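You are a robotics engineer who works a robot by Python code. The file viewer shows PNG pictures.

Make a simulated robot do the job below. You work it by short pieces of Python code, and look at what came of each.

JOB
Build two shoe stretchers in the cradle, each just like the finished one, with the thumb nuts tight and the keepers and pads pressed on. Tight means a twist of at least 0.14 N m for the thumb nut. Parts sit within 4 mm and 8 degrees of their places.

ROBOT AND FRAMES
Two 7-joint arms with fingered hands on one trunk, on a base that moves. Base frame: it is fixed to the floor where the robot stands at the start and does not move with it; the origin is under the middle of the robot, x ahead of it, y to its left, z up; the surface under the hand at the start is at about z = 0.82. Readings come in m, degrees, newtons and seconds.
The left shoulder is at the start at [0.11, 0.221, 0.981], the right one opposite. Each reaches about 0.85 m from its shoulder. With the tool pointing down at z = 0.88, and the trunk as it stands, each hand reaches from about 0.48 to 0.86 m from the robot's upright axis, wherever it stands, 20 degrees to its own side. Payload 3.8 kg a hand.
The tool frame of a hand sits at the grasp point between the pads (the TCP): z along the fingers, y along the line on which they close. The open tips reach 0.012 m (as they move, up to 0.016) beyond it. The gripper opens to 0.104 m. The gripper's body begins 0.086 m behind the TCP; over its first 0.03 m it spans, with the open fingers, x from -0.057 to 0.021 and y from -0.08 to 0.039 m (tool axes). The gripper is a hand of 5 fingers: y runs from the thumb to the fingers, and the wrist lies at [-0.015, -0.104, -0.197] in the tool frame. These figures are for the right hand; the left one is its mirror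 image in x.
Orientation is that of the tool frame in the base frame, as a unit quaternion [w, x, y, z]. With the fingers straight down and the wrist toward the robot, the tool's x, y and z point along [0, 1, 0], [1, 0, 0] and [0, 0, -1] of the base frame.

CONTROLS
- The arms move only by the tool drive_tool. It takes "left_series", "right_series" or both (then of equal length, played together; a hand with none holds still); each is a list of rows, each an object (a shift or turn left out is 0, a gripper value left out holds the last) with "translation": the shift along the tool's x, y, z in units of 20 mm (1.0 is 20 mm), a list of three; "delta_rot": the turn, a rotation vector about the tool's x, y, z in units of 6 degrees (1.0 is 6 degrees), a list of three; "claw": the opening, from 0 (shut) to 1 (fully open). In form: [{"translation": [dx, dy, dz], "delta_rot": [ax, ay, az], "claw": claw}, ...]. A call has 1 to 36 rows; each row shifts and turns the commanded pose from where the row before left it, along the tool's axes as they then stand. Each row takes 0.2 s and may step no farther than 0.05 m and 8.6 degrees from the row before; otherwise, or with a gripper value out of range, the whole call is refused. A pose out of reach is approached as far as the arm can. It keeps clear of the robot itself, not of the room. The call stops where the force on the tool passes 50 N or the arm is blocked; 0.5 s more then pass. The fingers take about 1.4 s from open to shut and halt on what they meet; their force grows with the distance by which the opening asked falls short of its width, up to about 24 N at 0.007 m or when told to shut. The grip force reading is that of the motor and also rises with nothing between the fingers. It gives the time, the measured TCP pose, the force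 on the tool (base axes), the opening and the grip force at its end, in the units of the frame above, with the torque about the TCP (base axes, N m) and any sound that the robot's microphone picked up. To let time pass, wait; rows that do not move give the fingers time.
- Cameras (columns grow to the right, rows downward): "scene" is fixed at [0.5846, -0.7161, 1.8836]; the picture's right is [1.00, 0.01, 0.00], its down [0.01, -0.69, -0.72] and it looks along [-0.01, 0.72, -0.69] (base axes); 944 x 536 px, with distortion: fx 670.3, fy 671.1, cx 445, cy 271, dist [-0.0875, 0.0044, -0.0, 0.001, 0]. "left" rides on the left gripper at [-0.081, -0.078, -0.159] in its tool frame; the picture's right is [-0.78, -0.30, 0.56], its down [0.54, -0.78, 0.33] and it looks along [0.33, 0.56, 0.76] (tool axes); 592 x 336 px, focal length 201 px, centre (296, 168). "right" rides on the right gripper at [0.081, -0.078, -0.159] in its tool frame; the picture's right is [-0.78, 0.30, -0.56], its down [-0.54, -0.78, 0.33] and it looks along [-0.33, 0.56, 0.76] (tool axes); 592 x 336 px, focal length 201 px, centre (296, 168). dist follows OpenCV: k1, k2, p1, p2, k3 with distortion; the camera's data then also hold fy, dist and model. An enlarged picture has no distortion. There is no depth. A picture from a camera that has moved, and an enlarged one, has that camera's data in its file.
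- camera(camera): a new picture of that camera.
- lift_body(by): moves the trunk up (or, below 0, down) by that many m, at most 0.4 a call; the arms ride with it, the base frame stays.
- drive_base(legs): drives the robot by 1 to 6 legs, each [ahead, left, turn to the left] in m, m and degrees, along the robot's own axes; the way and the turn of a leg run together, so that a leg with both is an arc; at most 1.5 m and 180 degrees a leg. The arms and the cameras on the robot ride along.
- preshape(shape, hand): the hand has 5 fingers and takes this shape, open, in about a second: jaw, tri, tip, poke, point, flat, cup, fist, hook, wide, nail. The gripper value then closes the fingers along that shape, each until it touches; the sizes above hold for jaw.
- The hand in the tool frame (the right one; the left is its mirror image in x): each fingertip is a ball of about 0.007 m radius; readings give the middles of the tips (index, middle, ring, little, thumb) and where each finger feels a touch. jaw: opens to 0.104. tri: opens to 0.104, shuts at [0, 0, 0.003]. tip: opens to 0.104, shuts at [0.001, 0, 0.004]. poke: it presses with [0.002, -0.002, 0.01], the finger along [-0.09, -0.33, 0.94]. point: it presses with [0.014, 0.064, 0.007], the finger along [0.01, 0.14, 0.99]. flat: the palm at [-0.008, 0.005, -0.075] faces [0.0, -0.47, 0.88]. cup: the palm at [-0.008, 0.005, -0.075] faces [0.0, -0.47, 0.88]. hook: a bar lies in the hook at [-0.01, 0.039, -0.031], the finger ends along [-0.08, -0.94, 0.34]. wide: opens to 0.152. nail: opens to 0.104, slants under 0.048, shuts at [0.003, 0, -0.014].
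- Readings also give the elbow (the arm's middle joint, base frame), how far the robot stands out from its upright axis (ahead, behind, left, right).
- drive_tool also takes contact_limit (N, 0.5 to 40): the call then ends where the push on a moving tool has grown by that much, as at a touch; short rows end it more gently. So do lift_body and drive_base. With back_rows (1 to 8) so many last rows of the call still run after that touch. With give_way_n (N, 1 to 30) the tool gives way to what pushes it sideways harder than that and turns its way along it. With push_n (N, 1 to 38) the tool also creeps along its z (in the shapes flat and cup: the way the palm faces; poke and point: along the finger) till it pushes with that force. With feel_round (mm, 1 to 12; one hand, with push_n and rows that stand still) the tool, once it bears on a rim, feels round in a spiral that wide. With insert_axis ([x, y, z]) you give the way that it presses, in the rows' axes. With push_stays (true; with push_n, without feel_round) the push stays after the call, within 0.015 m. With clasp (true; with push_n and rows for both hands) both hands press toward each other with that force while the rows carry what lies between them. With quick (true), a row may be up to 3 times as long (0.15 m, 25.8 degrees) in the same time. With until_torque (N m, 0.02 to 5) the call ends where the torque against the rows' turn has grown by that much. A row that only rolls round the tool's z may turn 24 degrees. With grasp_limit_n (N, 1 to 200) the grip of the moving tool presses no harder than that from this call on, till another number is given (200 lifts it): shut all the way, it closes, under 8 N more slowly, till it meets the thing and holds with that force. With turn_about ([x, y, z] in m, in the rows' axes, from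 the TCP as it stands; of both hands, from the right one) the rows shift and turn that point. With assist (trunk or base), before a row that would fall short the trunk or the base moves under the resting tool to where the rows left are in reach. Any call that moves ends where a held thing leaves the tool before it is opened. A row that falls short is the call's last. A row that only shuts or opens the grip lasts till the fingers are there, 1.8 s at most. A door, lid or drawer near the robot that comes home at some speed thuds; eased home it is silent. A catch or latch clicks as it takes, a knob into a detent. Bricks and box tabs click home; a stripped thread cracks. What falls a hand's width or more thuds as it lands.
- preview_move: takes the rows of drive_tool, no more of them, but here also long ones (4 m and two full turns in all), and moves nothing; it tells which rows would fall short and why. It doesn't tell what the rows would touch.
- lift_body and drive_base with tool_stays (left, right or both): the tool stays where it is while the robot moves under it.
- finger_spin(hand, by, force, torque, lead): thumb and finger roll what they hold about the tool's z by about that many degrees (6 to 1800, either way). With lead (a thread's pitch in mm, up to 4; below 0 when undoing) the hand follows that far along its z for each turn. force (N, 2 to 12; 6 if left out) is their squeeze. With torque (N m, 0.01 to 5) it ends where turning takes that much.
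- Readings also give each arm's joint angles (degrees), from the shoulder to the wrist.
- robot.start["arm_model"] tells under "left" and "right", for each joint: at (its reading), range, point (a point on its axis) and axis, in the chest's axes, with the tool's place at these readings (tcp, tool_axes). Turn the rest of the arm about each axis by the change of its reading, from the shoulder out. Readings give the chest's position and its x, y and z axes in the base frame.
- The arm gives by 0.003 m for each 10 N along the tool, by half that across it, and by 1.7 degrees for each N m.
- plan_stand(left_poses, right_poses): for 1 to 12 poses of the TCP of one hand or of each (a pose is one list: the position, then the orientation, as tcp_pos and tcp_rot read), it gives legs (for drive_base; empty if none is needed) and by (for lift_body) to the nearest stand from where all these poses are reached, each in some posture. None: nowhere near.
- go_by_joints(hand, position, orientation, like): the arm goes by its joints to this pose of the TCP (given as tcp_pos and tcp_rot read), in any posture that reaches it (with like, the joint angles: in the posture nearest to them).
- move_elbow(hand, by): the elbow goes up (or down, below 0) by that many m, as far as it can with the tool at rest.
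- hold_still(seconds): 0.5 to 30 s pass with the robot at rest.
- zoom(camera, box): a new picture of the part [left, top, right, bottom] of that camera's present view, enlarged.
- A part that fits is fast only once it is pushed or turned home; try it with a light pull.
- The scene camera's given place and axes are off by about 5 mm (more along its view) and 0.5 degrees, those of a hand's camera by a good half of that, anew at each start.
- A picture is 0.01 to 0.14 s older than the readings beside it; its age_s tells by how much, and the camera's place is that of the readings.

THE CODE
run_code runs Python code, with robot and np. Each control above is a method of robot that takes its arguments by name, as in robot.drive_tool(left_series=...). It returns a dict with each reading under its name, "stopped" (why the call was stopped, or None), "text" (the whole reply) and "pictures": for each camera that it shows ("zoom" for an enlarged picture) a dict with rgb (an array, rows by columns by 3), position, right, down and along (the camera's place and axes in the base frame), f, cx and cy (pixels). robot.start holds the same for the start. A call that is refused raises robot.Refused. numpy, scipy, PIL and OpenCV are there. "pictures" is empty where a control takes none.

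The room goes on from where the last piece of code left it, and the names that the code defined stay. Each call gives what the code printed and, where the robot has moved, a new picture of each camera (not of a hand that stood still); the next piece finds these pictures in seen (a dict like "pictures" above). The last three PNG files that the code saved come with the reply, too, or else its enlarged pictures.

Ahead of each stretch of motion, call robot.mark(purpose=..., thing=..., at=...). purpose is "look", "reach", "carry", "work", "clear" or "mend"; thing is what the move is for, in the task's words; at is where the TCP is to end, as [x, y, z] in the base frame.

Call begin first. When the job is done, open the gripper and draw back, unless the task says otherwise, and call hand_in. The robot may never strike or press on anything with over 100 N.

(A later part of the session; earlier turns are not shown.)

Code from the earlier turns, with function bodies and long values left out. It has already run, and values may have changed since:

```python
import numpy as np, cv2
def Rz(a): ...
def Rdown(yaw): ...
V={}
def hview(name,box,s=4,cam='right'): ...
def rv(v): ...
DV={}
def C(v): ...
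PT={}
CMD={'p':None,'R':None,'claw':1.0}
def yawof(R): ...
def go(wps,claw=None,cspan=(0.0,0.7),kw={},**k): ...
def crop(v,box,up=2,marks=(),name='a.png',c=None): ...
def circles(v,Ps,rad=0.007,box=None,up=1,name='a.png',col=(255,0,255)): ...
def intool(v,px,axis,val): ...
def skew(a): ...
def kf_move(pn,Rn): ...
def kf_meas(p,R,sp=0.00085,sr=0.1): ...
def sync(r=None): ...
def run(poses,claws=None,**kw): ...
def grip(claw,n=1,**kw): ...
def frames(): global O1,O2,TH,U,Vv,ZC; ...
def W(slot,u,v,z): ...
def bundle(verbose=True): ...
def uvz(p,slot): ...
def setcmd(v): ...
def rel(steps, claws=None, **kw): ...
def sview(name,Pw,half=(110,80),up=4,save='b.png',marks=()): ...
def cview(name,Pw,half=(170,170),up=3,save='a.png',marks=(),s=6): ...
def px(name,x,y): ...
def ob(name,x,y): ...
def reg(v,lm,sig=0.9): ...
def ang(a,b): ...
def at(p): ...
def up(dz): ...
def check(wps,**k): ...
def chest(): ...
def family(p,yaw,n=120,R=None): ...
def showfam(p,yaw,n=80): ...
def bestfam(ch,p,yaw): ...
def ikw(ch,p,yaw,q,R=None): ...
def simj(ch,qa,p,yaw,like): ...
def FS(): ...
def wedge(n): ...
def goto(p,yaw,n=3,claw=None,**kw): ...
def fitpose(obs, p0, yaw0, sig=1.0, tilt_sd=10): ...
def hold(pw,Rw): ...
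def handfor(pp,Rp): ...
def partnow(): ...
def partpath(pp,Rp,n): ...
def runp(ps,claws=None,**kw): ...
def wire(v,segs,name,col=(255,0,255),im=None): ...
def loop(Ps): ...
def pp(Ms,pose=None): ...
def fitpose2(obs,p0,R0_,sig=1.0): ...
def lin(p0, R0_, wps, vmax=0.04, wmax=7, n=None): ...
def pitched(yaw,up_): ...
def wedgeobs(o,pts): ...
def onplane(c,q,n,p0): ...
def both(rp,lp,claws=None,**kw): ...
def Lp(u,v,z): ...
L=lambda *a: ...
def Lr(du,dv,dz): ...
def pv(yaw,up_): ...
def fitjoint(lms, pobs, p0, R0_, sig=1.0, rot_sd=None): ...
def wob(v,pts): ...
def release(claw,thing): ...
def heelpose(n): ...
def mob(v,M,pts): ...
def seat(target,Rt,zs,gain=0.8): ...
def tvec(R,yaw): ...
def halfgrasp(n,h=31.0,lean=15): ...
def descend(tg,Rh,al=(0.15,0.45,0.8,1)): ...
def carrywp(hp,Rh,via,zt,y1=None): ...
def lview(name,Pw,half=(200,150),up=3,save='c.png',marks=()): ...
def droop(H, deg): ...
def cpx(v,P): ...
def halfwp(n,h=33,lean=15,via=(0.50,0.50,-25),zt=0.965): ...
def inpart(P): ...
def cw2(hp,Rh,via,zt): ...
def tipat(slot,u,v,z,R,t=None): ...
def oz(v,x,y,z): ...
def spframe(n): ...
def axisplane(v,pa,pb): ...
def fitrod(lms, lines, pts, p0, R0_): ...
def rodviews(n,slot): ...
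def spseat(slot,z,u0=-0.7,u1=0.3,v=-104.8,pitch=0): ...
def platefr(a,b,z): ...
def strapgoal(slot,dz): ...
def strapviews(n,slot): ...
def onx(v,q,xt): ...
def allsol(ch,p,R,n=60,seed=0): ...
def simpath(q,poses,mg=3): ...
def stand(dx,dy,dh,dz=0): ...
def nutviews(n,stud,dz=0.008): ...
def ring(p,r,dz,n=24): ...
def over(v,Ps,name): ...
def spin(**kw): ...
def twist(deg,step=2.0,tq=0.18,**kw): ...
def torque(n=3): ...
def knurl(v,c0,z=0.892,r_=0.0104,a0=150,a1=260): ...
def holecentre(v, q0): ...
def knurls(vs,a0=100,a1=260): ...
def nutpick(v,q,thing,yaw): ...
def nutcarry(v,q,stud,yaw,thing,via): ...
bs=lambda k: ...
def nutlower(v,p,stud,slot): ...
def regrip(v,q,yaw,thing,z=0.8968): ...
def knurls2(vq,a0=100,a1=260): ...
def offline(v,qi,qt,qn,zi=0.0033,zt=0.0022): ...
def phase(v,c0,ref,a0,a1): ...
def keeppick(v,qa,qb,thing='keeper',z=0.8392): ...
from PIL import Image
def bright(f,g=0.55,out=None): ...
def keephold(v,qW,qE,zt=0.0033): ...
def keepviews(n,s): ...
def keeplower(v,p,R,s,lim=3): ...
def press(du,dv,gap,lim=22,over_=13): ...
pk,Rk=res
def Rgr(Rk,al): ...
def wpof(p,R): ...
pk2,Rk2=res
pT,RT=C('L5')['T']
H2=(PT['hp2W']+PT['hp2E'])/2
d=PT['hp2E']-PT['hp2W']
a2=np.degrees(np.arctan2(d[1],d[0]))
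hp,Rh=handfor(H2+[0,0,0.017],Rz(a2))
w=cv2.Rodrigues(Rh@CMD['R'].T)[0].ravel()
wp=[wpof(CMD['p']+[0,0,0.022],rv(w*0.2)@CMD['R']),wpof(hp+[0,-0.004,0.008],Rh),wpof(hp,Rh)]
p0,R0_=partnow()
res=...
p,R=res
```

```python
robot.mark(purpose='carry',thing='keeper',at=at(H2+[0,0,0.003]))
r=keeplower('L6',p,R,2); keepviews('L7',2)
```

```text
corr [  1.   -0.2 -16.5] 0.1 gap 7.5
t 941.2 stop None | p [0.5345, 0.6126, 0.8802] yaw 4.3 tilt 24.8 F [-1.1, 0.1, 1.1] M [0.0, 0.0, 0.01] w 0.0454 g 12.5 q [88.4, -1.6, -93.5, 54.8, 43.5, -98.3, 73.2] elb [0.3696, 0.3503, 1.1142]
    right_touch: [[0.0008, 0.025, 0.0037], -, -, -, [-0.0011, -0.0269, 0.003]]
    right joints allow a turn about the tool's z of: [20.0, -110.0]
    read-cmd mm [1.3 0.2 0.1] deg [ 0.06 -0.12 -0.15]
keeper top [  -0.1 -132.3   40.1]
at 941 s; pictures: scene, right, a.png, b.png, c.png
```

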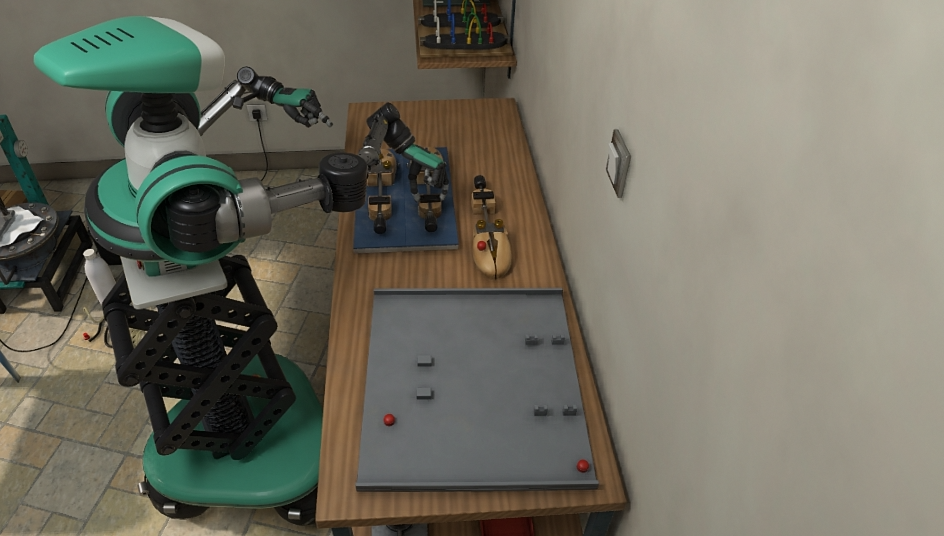

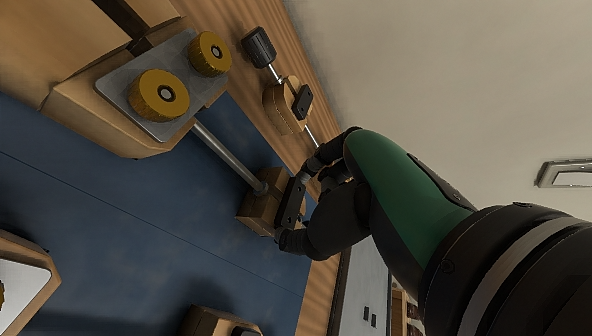

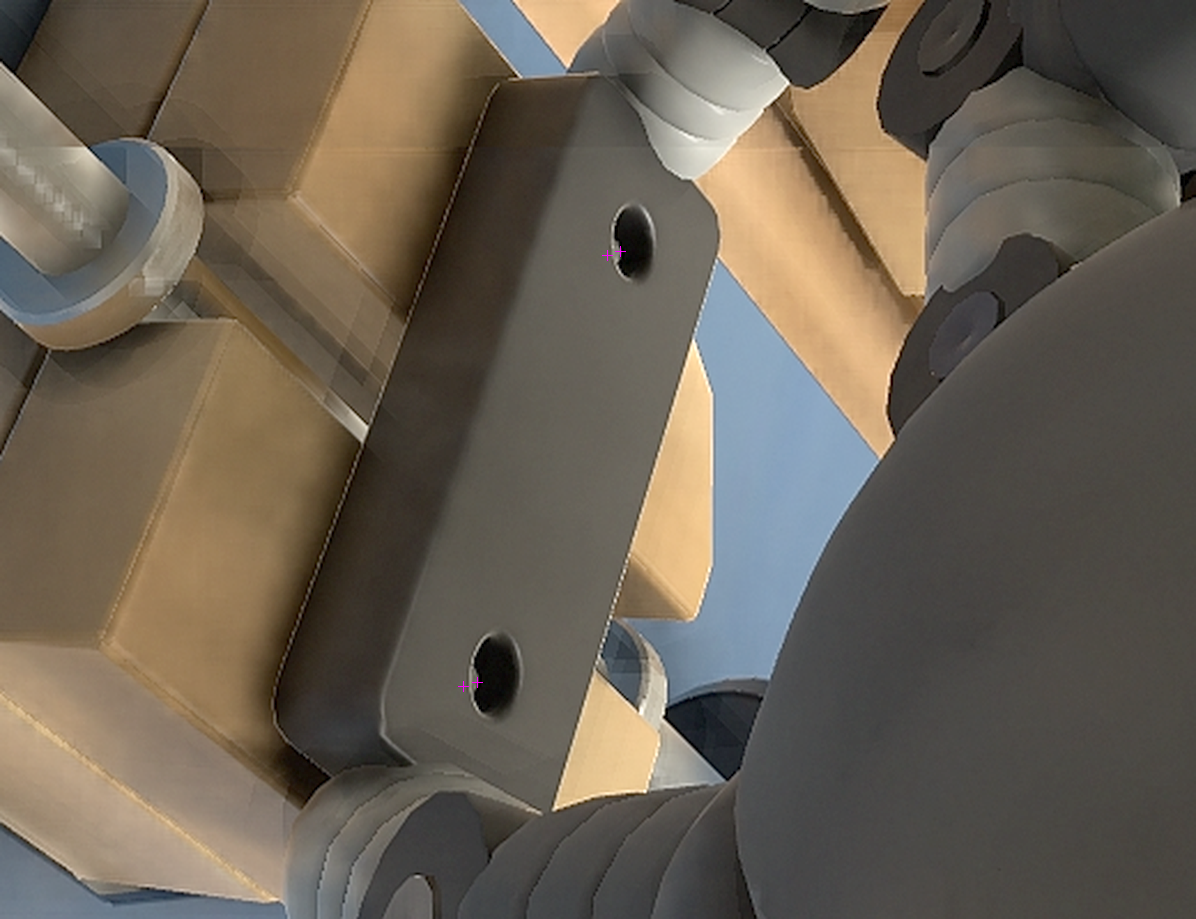

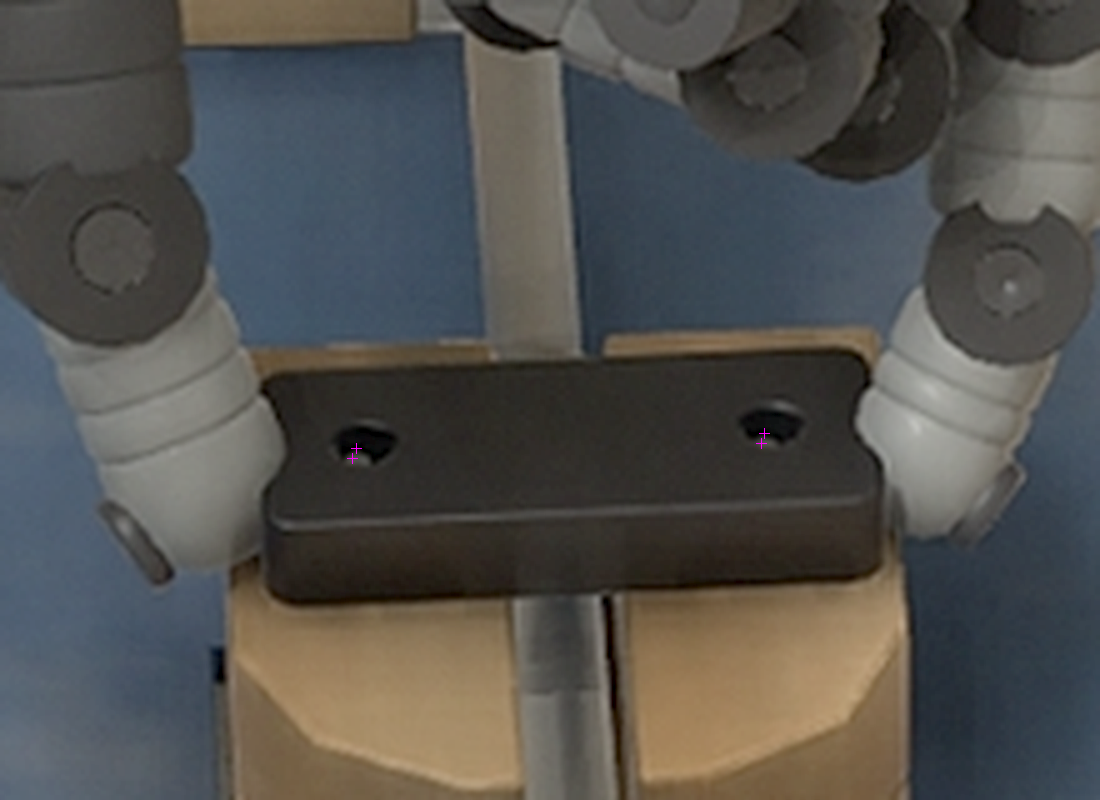

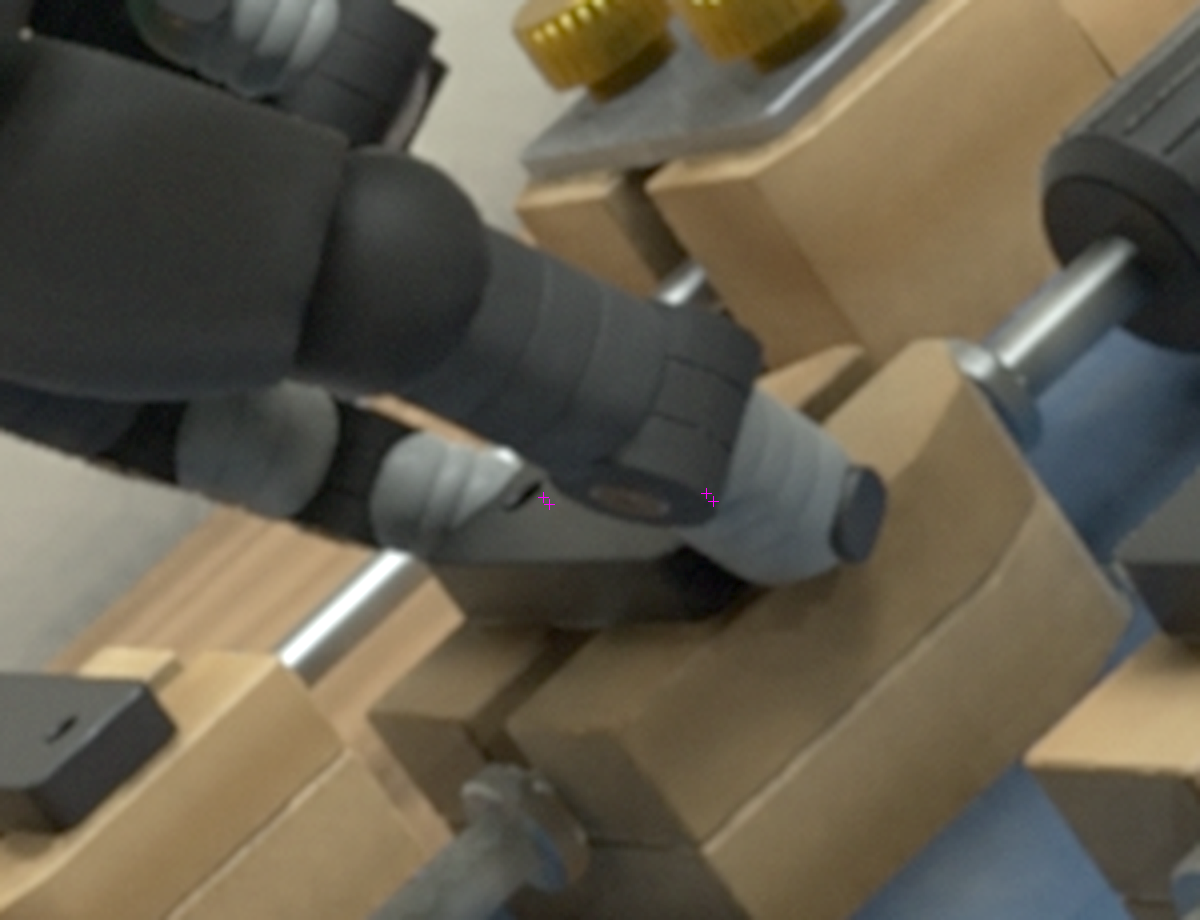

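```python
setcmd('L7'); CMD['yaw']=yawof(CMD['R'])
kc=(oz('L7s',364,444,0.8808)+oz('L7s',773,426,0.8808))/2; print(uvz(kc,2))
robot.mark(purpose='work',thing='keeper',at=at(kc+[0,0,0.011]))
r=grip(0.57,1)
Rv=Rdown(6); tg=kc-Rv@np.array([0,-0.0015,0]); p0=CMD['p'].copy(); R0_=CMD['R'].copy(); w=cv2.Rodrigues(Rv@R0_.T)[0].ravel()
ps=[(np.r_[(p0+(tg-p0)*a)[:2],z],rv(w*a)@R0_) for a,z in ((0.1,0.8865),(0.33,0.894),(0.6,0.899),(0.85,0.900),(1,0.899),(1,0.8975))]
r=runp(ps,[0.57,0.5,0.15,0,0,0],grasp_limit_n=20)
if not r['stopped'] and 'right_touch' not in r:
    d=uvz(tg,2)-uvz(np.array(r['right_tcp_pos']),2); print(d)
    r=press(0.5*d[0],0.5*d[1],5.0)
keepviews('L8',2)
```

```text
[   0.6 -132.7   40.9]
t 942.7 stop None | p [0.5349, 0.6105, 0.8802] yaw 4.3 tilt 24.8 F [0.1, -0.5, 0.8] M [0.02, 0.03, 0.03] w 0.06 g 0.0 q [88.4, -1.5, -93.5, 54.9, 43.5, -98.3, 73.2] elb [0.3696, 0.3503, 1.1142]
    left_mean force: [0.05, -0.01, -0.18]
    right_mean force: [-0.21, -0.12, 0.53]
    right joints allow a turn about the tool's z of: [20.0, -110.0]
    tips [0.0002, 0.037, 0.0033] [0.0004, -0.0379, 0.0023]
t 944.4 stop None | p [0.5344, 0.6121, 0.8976] yaw 6.2 tilt 0.3 F [-0.1, 0.6, 1.2] M [0.02, -0.01, 0.03] w 0.0275 g 0.1 q [86.4, 18.9, -86.0, 82.4, 42.8, -87.0, 87.3] elb [0.4152, 0.2576, 1.1041]
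    right joints allow a turn about the tool's z of: [70.0, -130.0]
    read-cmd mm [-0.7  1.   0.1] deg [-0.26  0.23  0.16]
[  0.7  -1.1 -16.8]
t 947.4 stop stopped in row 10 (right hand): the force on the tool changed by as much as was asked; the commanded pose now lies on the row's line, as far along as the tool got | p [0.5354, 0.6145, 0.893] yaw 6.5 tilt 0.6 F [0.4, -0.8, 3.4] M [-0.04, 0.03, -0.03] w 0.0001 g 19.4 q [85.5, 18.8, -85.5, 82.3, 42.1, -86.3, 87.5] elb [0.418, 0.2552, 1.0995]
    right joints allow a turn about the tool's z of: [60.0, -130.0]
    heard: snap
    stopped in row 10 (right hand): the force on the tool changed by as much as was asked; the commanded pose now lies on the row's line, as far along as the tool got
[0.0026, 0.0021, 0.0042] [-0.0032, -0.0056, 0.0031]
at 948 s; pictures: scene, right, a.png, b.png, c.png
```

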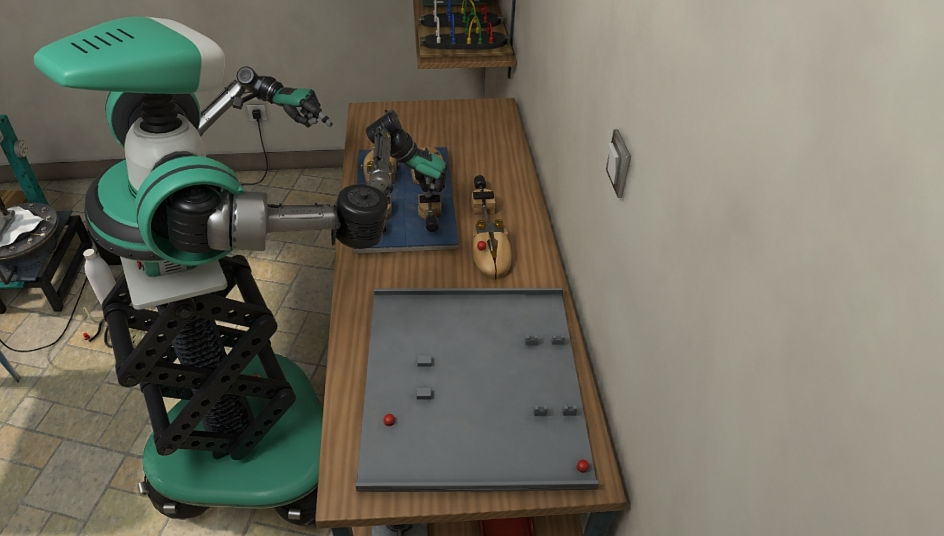

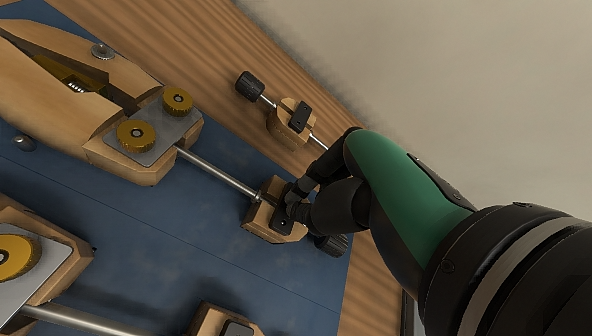

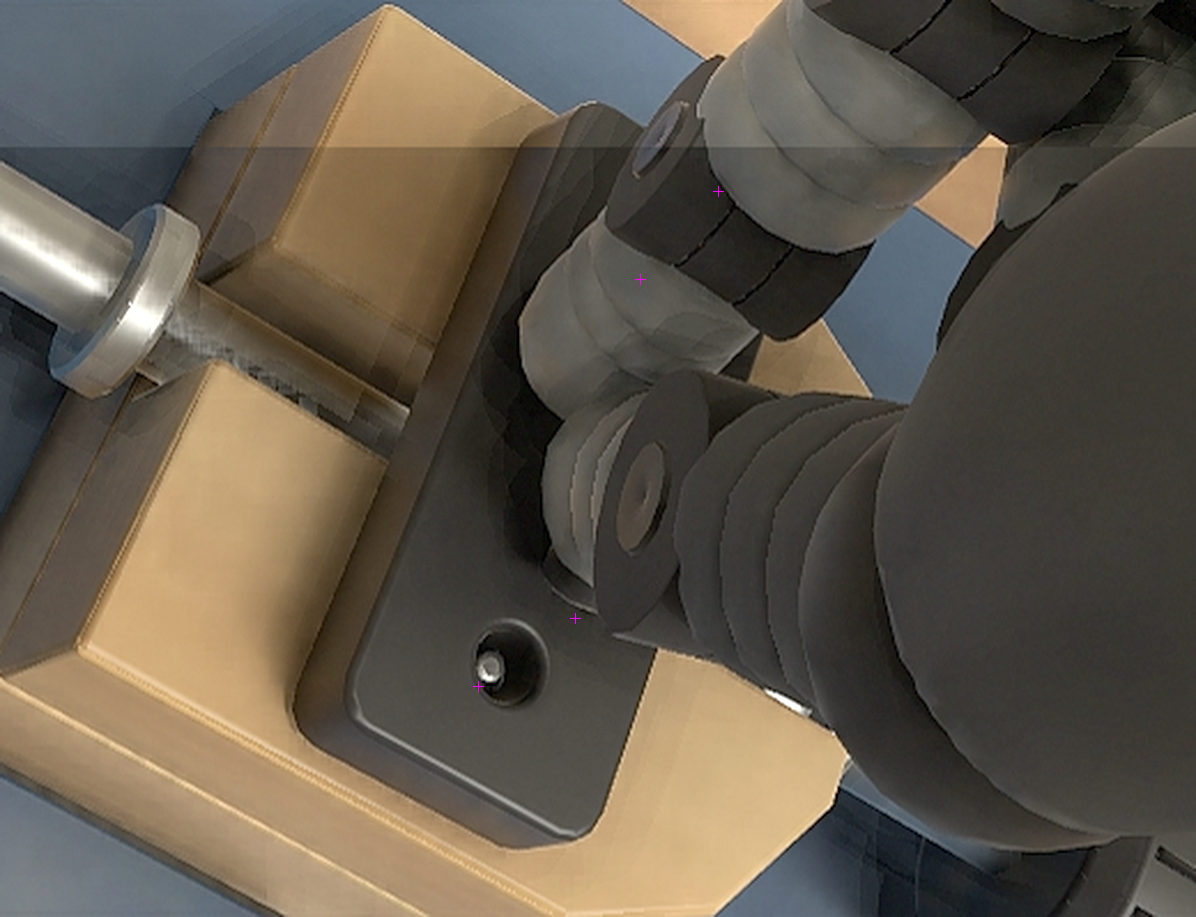

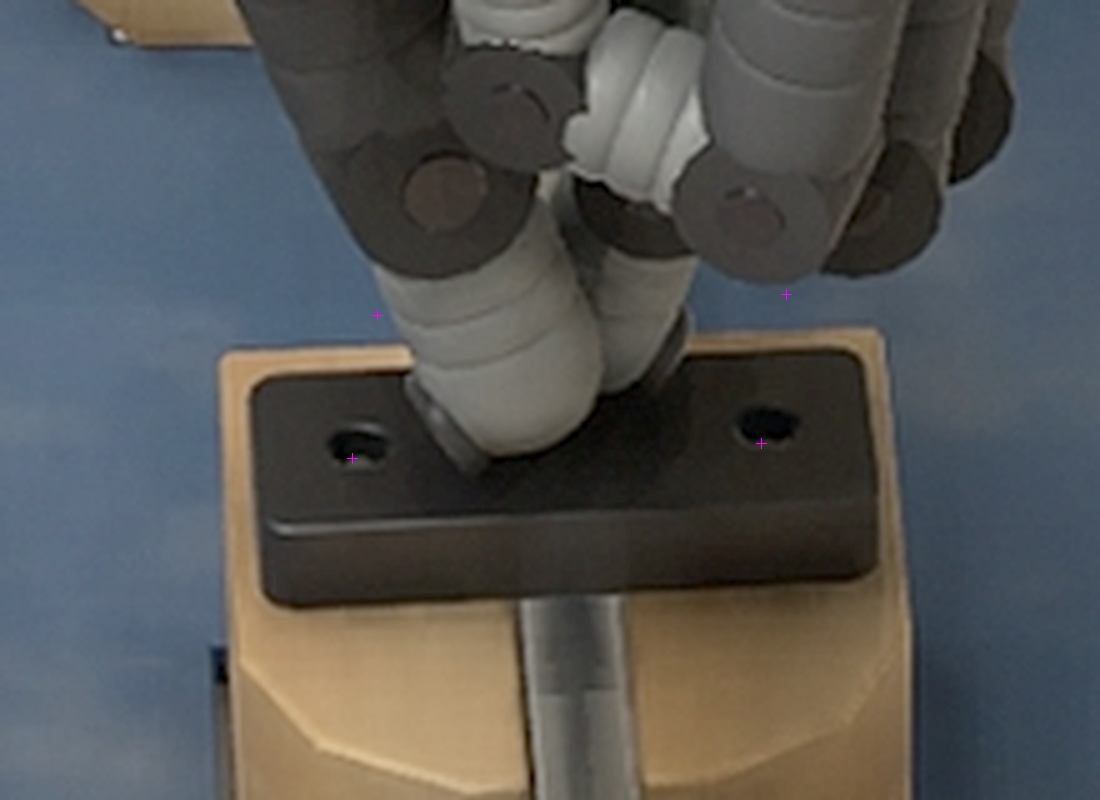

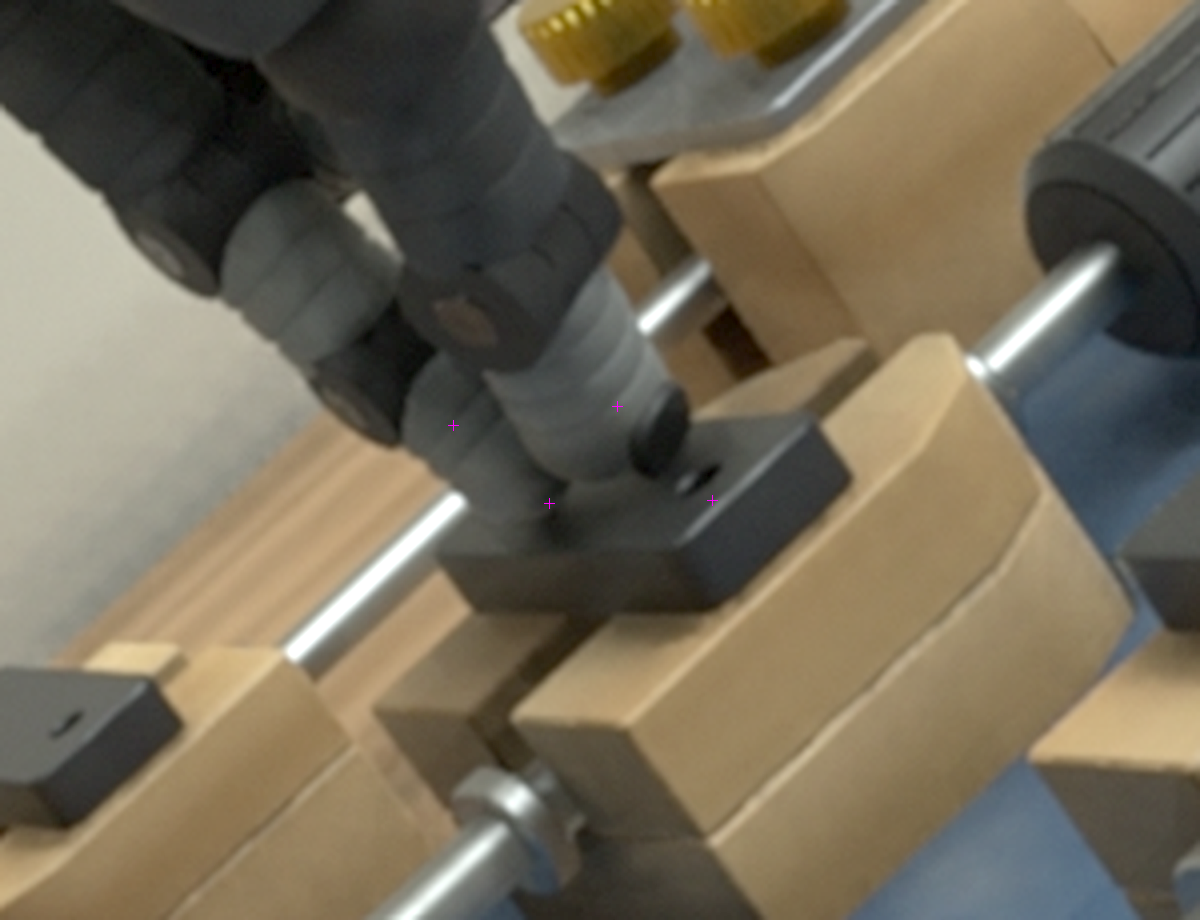

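```python
fp=oz('L1s',0,0,0.86) 
sc=seen['scene']
p1=np.array([0.475,-0.015,0.835]); p2=np.array([0.8228,-0.1045,0.835])
sview('M0a',p1,(45,45),10,'a.png'); 
# finished pad
from scipy.optimize import least_squares
cs=C('M0a'); print(type(cs), list(cs.keys()))
fpad=np.array([0.652,0.445,0.87])
sview('M0b',fpad,(70,70),7,'b.png'); lview('M0l',fpad,(70,60),8,'c.png')
print([k for k in V][-150:])
```

```text
<class 'dict'> ['position', 'right', 'down', 'along', 'f', 'cx', 'cy', 'rgb', 'cam', 'box', 'up']
['C9s', 'D1', 'D1l', 'D2', 'D2l', 'D3', 'D3l', 'D4', 'D5', 'E1', 'E1s', 'E2s', 'E2l', 'E1g', 'E3', 'E3s', 'E3l', 'E4', 'E4s', 'E4l', 'E5', 'E5s', 'E5l', 'E6', 'E7', 'E8', 'F1', 'F1s', 'F1l', 'F2', 'F2s', 'F2l', 'F3', 'F3l', 'F4', 'F5', 'F5l', 'F6', 'F7', 'G1', 'G1s', 'G2', 'G3', 'G3l', 'G4', 'G5', 'H1', 'H2', 'H3', 'H4', 'H5', 'H6', 'H6s', 'H7', 'H7s', 'H7l', 'I1', 'I1s', 'I1l', 'P2', 'I1g', 'I2', 'I2s', 'I2l', 'I3', 'I3s', 'I3l', 'I4', 'I4s', 'I4l', 'I5', 'I5s', 'I5l', 'I6', 'I6s', 'I6l', 'I7', 'I8', 'I9', 'I10', 'I11', 'I12', 'T9', 'J1', 'J1g', 'J2s', 'J2l', 'J3', 'J3s', 'J3l', 'J4', 'J4s', 'J4l', 'J5', 'J5s', 'J5l', 'J6', 'J7', 'J8', 'J9', 'J10', 'J11', 'K0a', 'K0b', 'K0l', 'K1a', 'K1b', 'K1c', 'K2g', 'K3', 'K4', 'K4s', 'K4l', 'K5', 'K5s', 'K5l', 'K5m', 'K5f', 'K6', 'K6s', 'K6l', 'K7l', 'K8l', 'L1', 'L1s', 'L1g', 'L2', 'L2s', 'L2l', 'L3', 'L3s', 'L3l', 'L4', 'L4s', 'L4l', 'L5', 'L5s', 'L5l', 'L6', 'L6s', 'L6l', 'L7', 'L7s', 'L7l', 'L8', 'L8s', 'L8l', 'M0a', 'M0b', 'M0l']
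at 948 s; pictures: a.png, b.png, c.png
```

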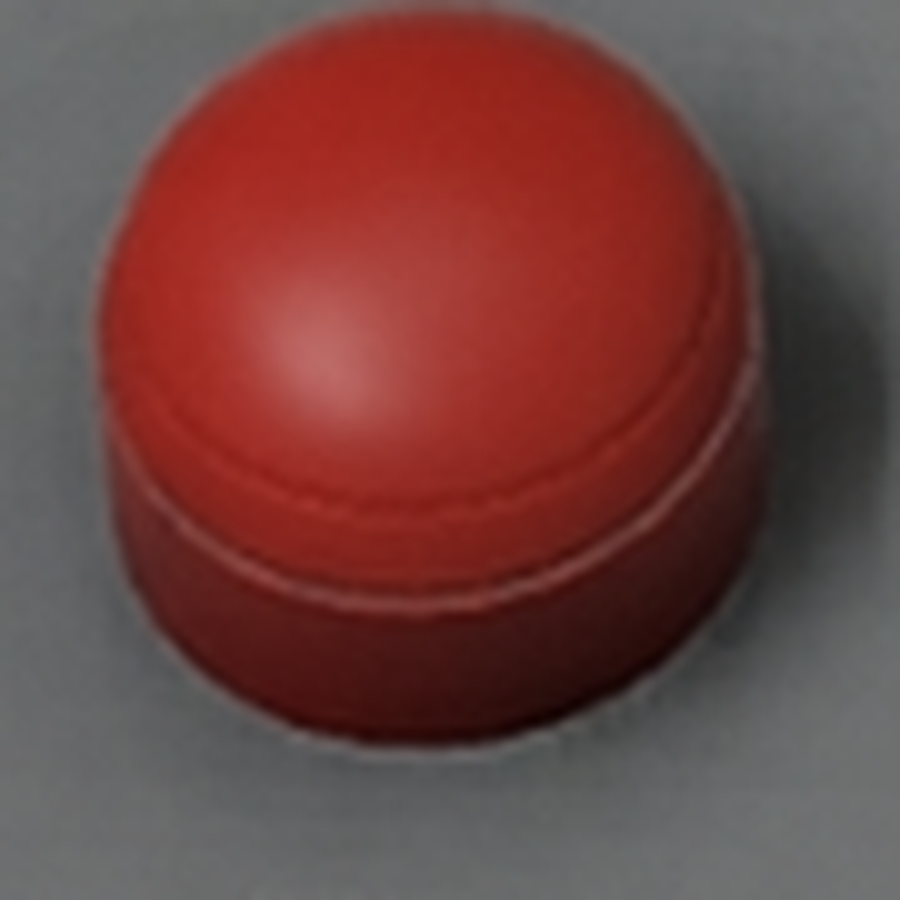

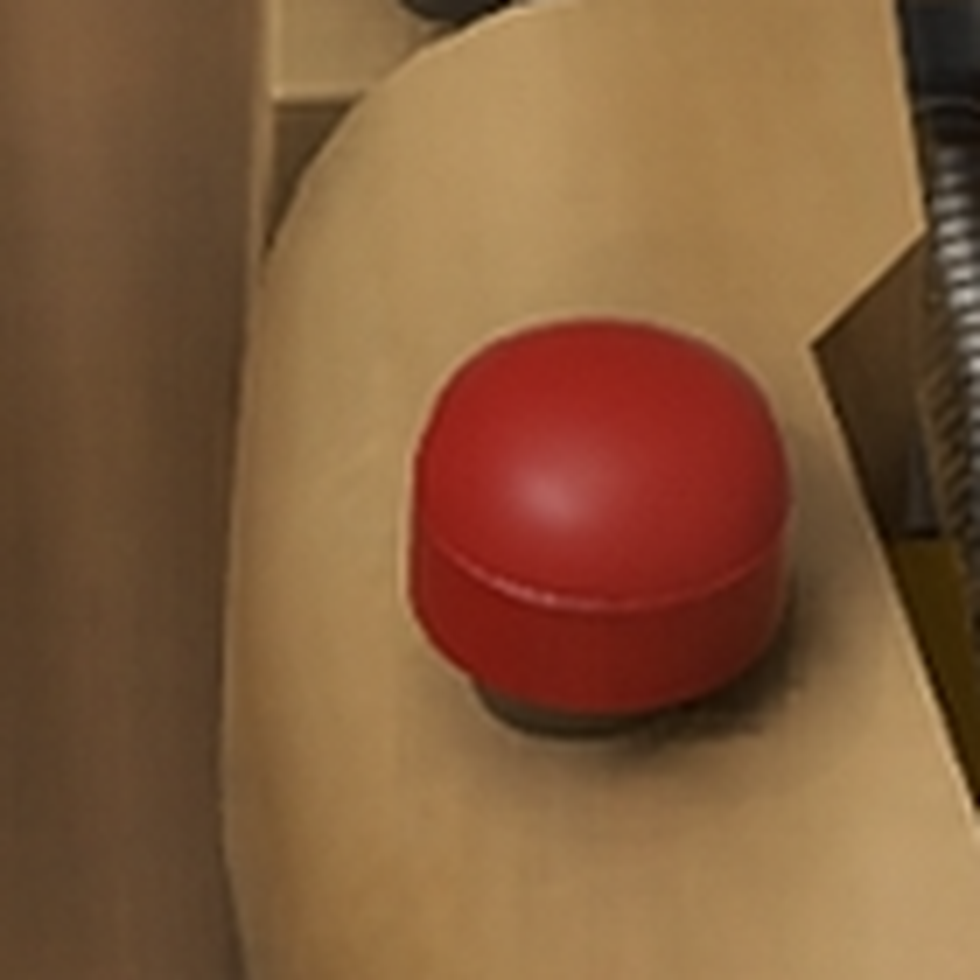

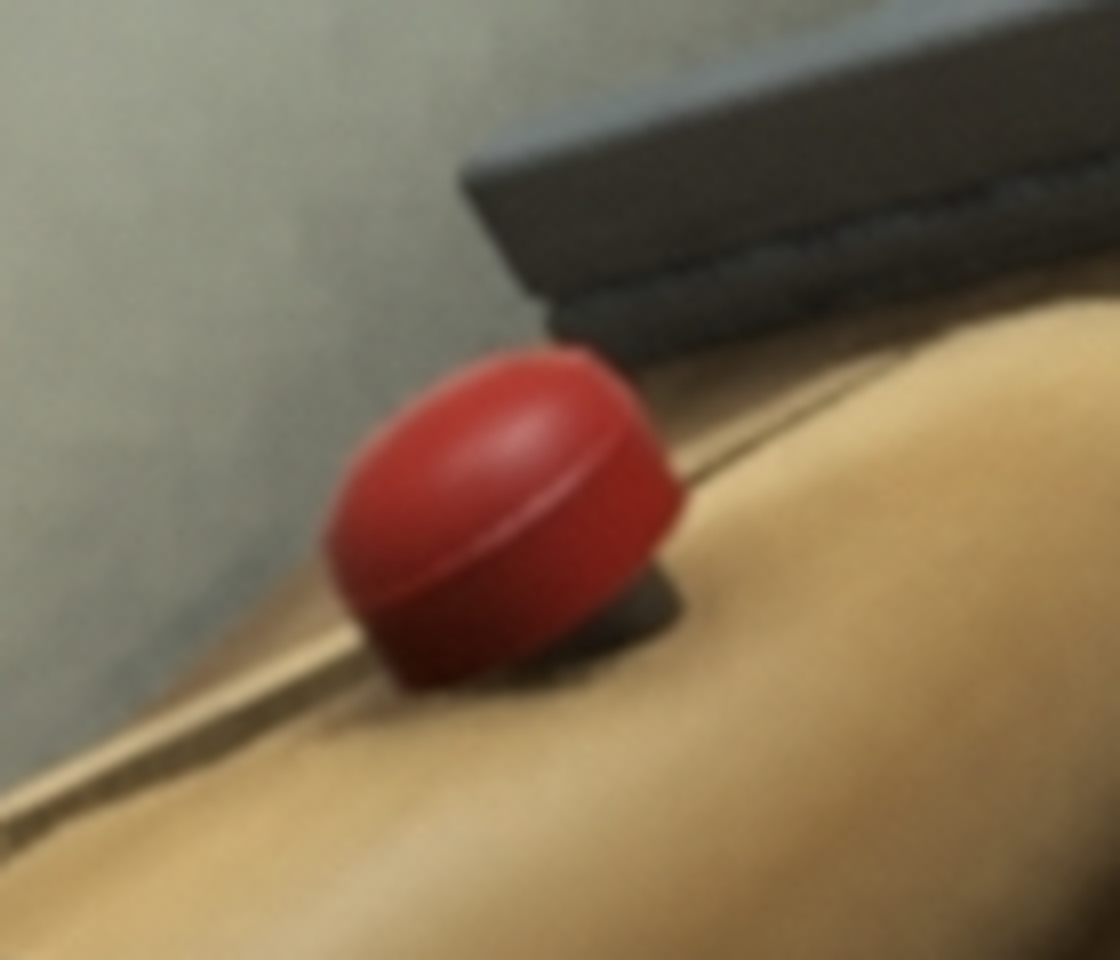

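```python
def sheet(vs,f,w=600,h=460):
    S=Image.new('RGB',(w*2,h*((len(vs)+1)//2)))
    for i,v in enumerate(vs):
        im=crop(v,V[v]['box'],V[v]['up'],name=None); im.thumbnail((w,h)); S.paste(im,((i%2)*w,(i//2)*h))
    S.save(f); bright(f,0.7)
sheet(['B5','B5s','B6s','B6l'],'a.png'); sheet(['B4','B7s','B7l','B7'],'b.png'); sheet(['A6','A6s','A6l','A3s'],'c.png')
```

```text
at 948 s; pictures: a.png, b.png, c.png
```

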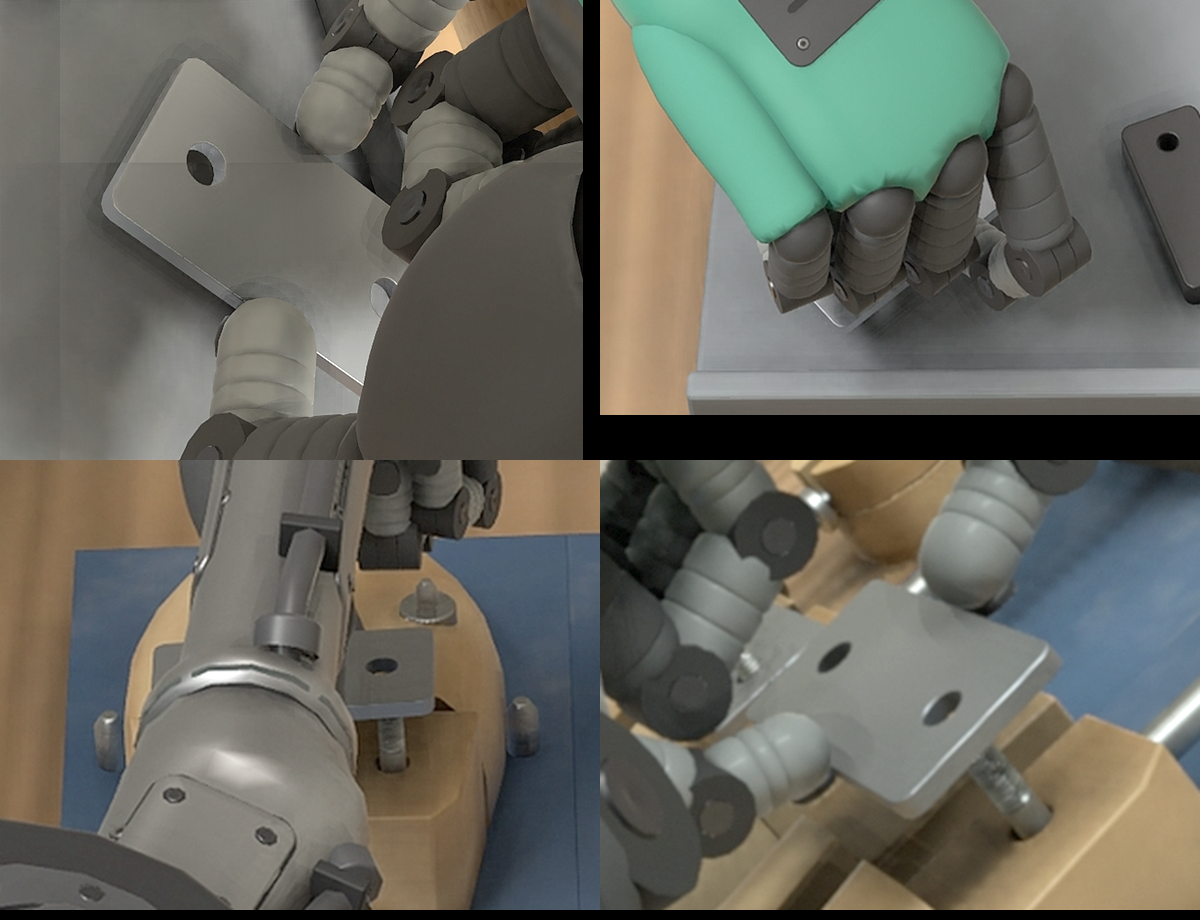

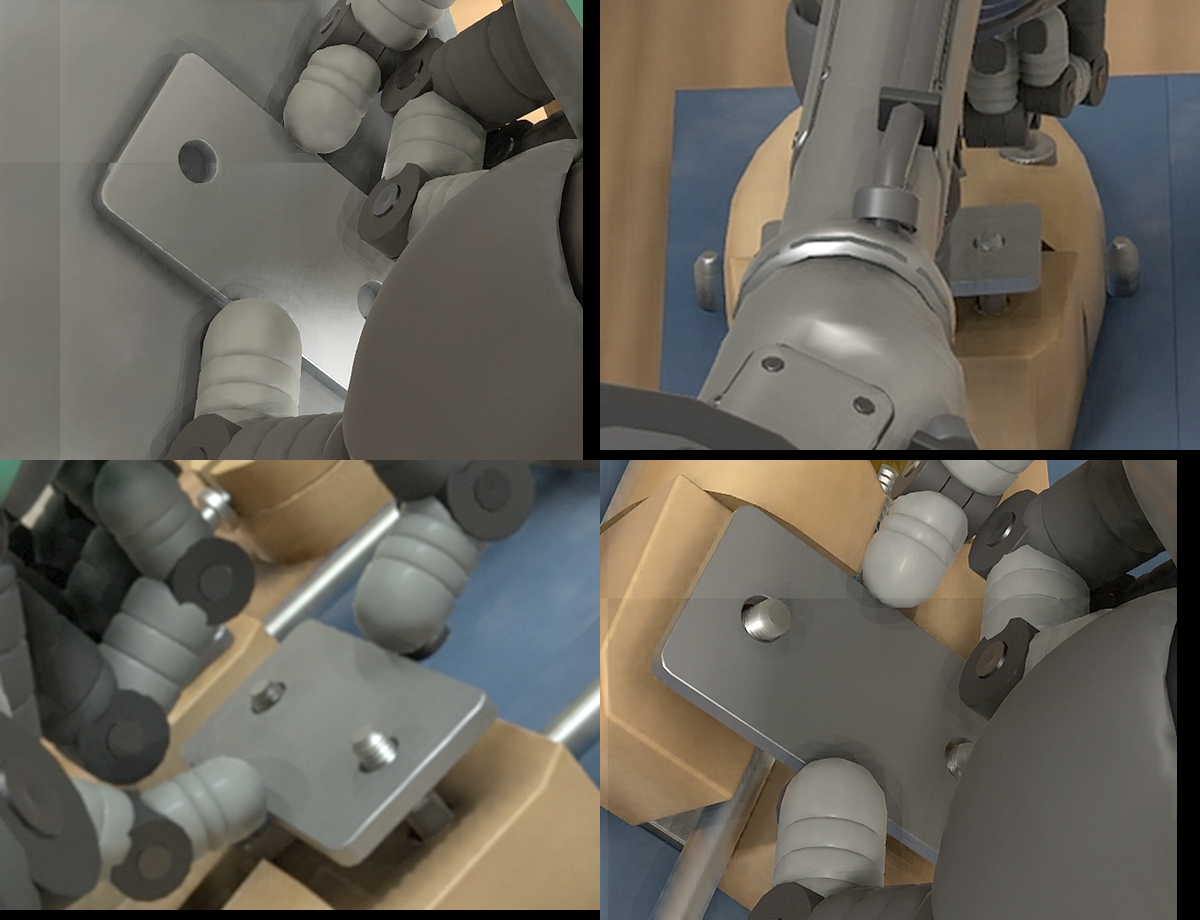

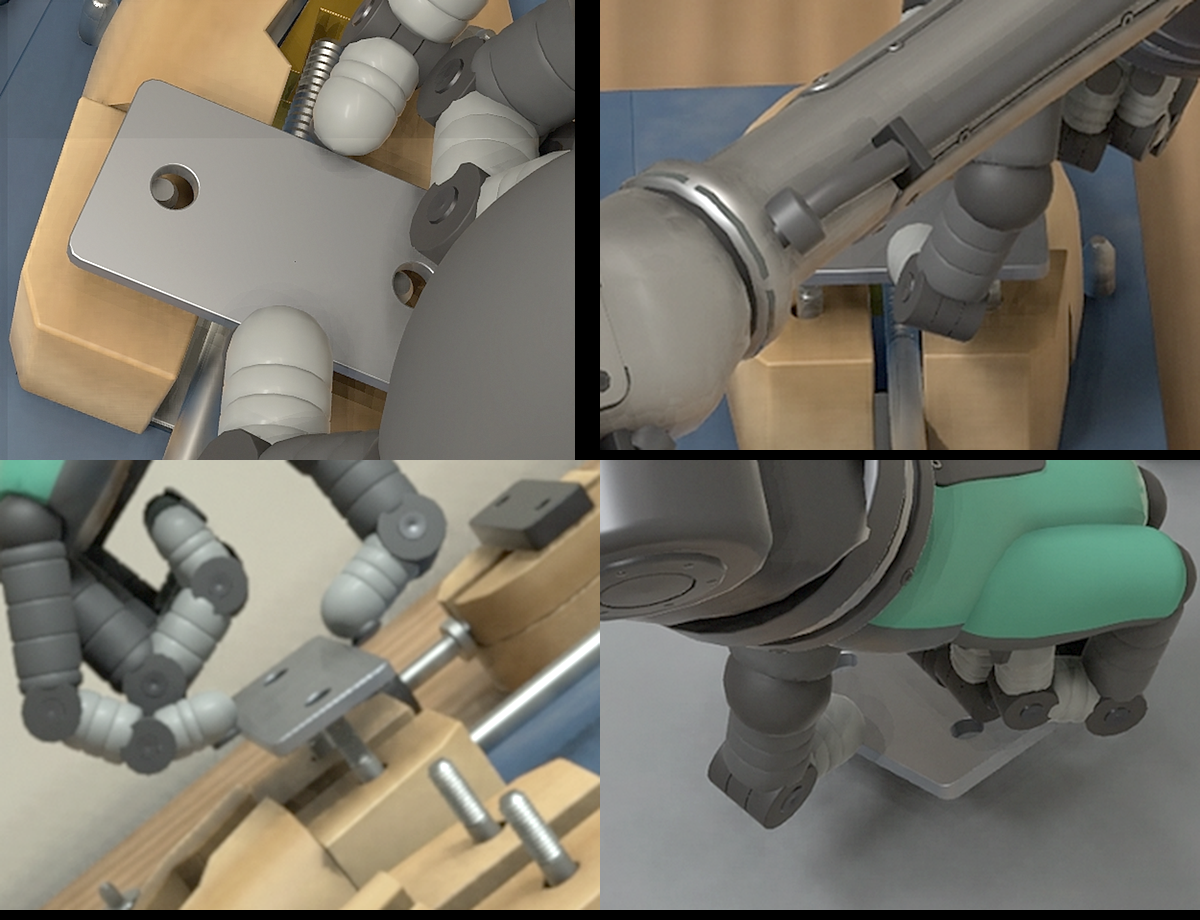

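```python
for v in ('J1','L7','NS','P2'): print(v,V[v]['rgb'].shape,V[v]['box'],V[v]['up'],V[v]['cam'])
r0=robot.camera(camera='scene'); print(r0['pictures'].keys())
```

```text
J1 (352, 592, 3) (96, 16, 496, 336) 3 right
L7 (400, 592, 3) (36, 0, 556, 400) 2.3 right
NS (535, 943, 3) (167, 94, 767, 434) 2.2 scene
P2 (352, 592, 3) (96, 15, 496, 335) 3 right
dict_keys(['scene'])
at 948 s; pictures: none, as the robot has not moved
```

```python
hview('WL',[0,0,592,336],2,'left'); V['WL']['box']=(0,0,V['WL']['rgb'].shape[1],V['WL']['rgb'].shape[0]); V['WL']['up']=1; crop('WL',V['WL']['box'],1,name='a.png')
hview('WR',[0,0,592,336],2,'right'); V['WR']['box']=(0,0,V['WR']['rgb'].shape[1],V['WR']['rgb'].shape[0]); V['WR']['up']=1; crop('WR',V['WR']['box'],1,name='b.png')
sview('WS',np.array([0.85,-0.1,0.83]),(330,250),1.8,'c.png'); bright('c.png',0.7)
```

```text
at 948 s; pictures: a.png, b.png, c.png
```

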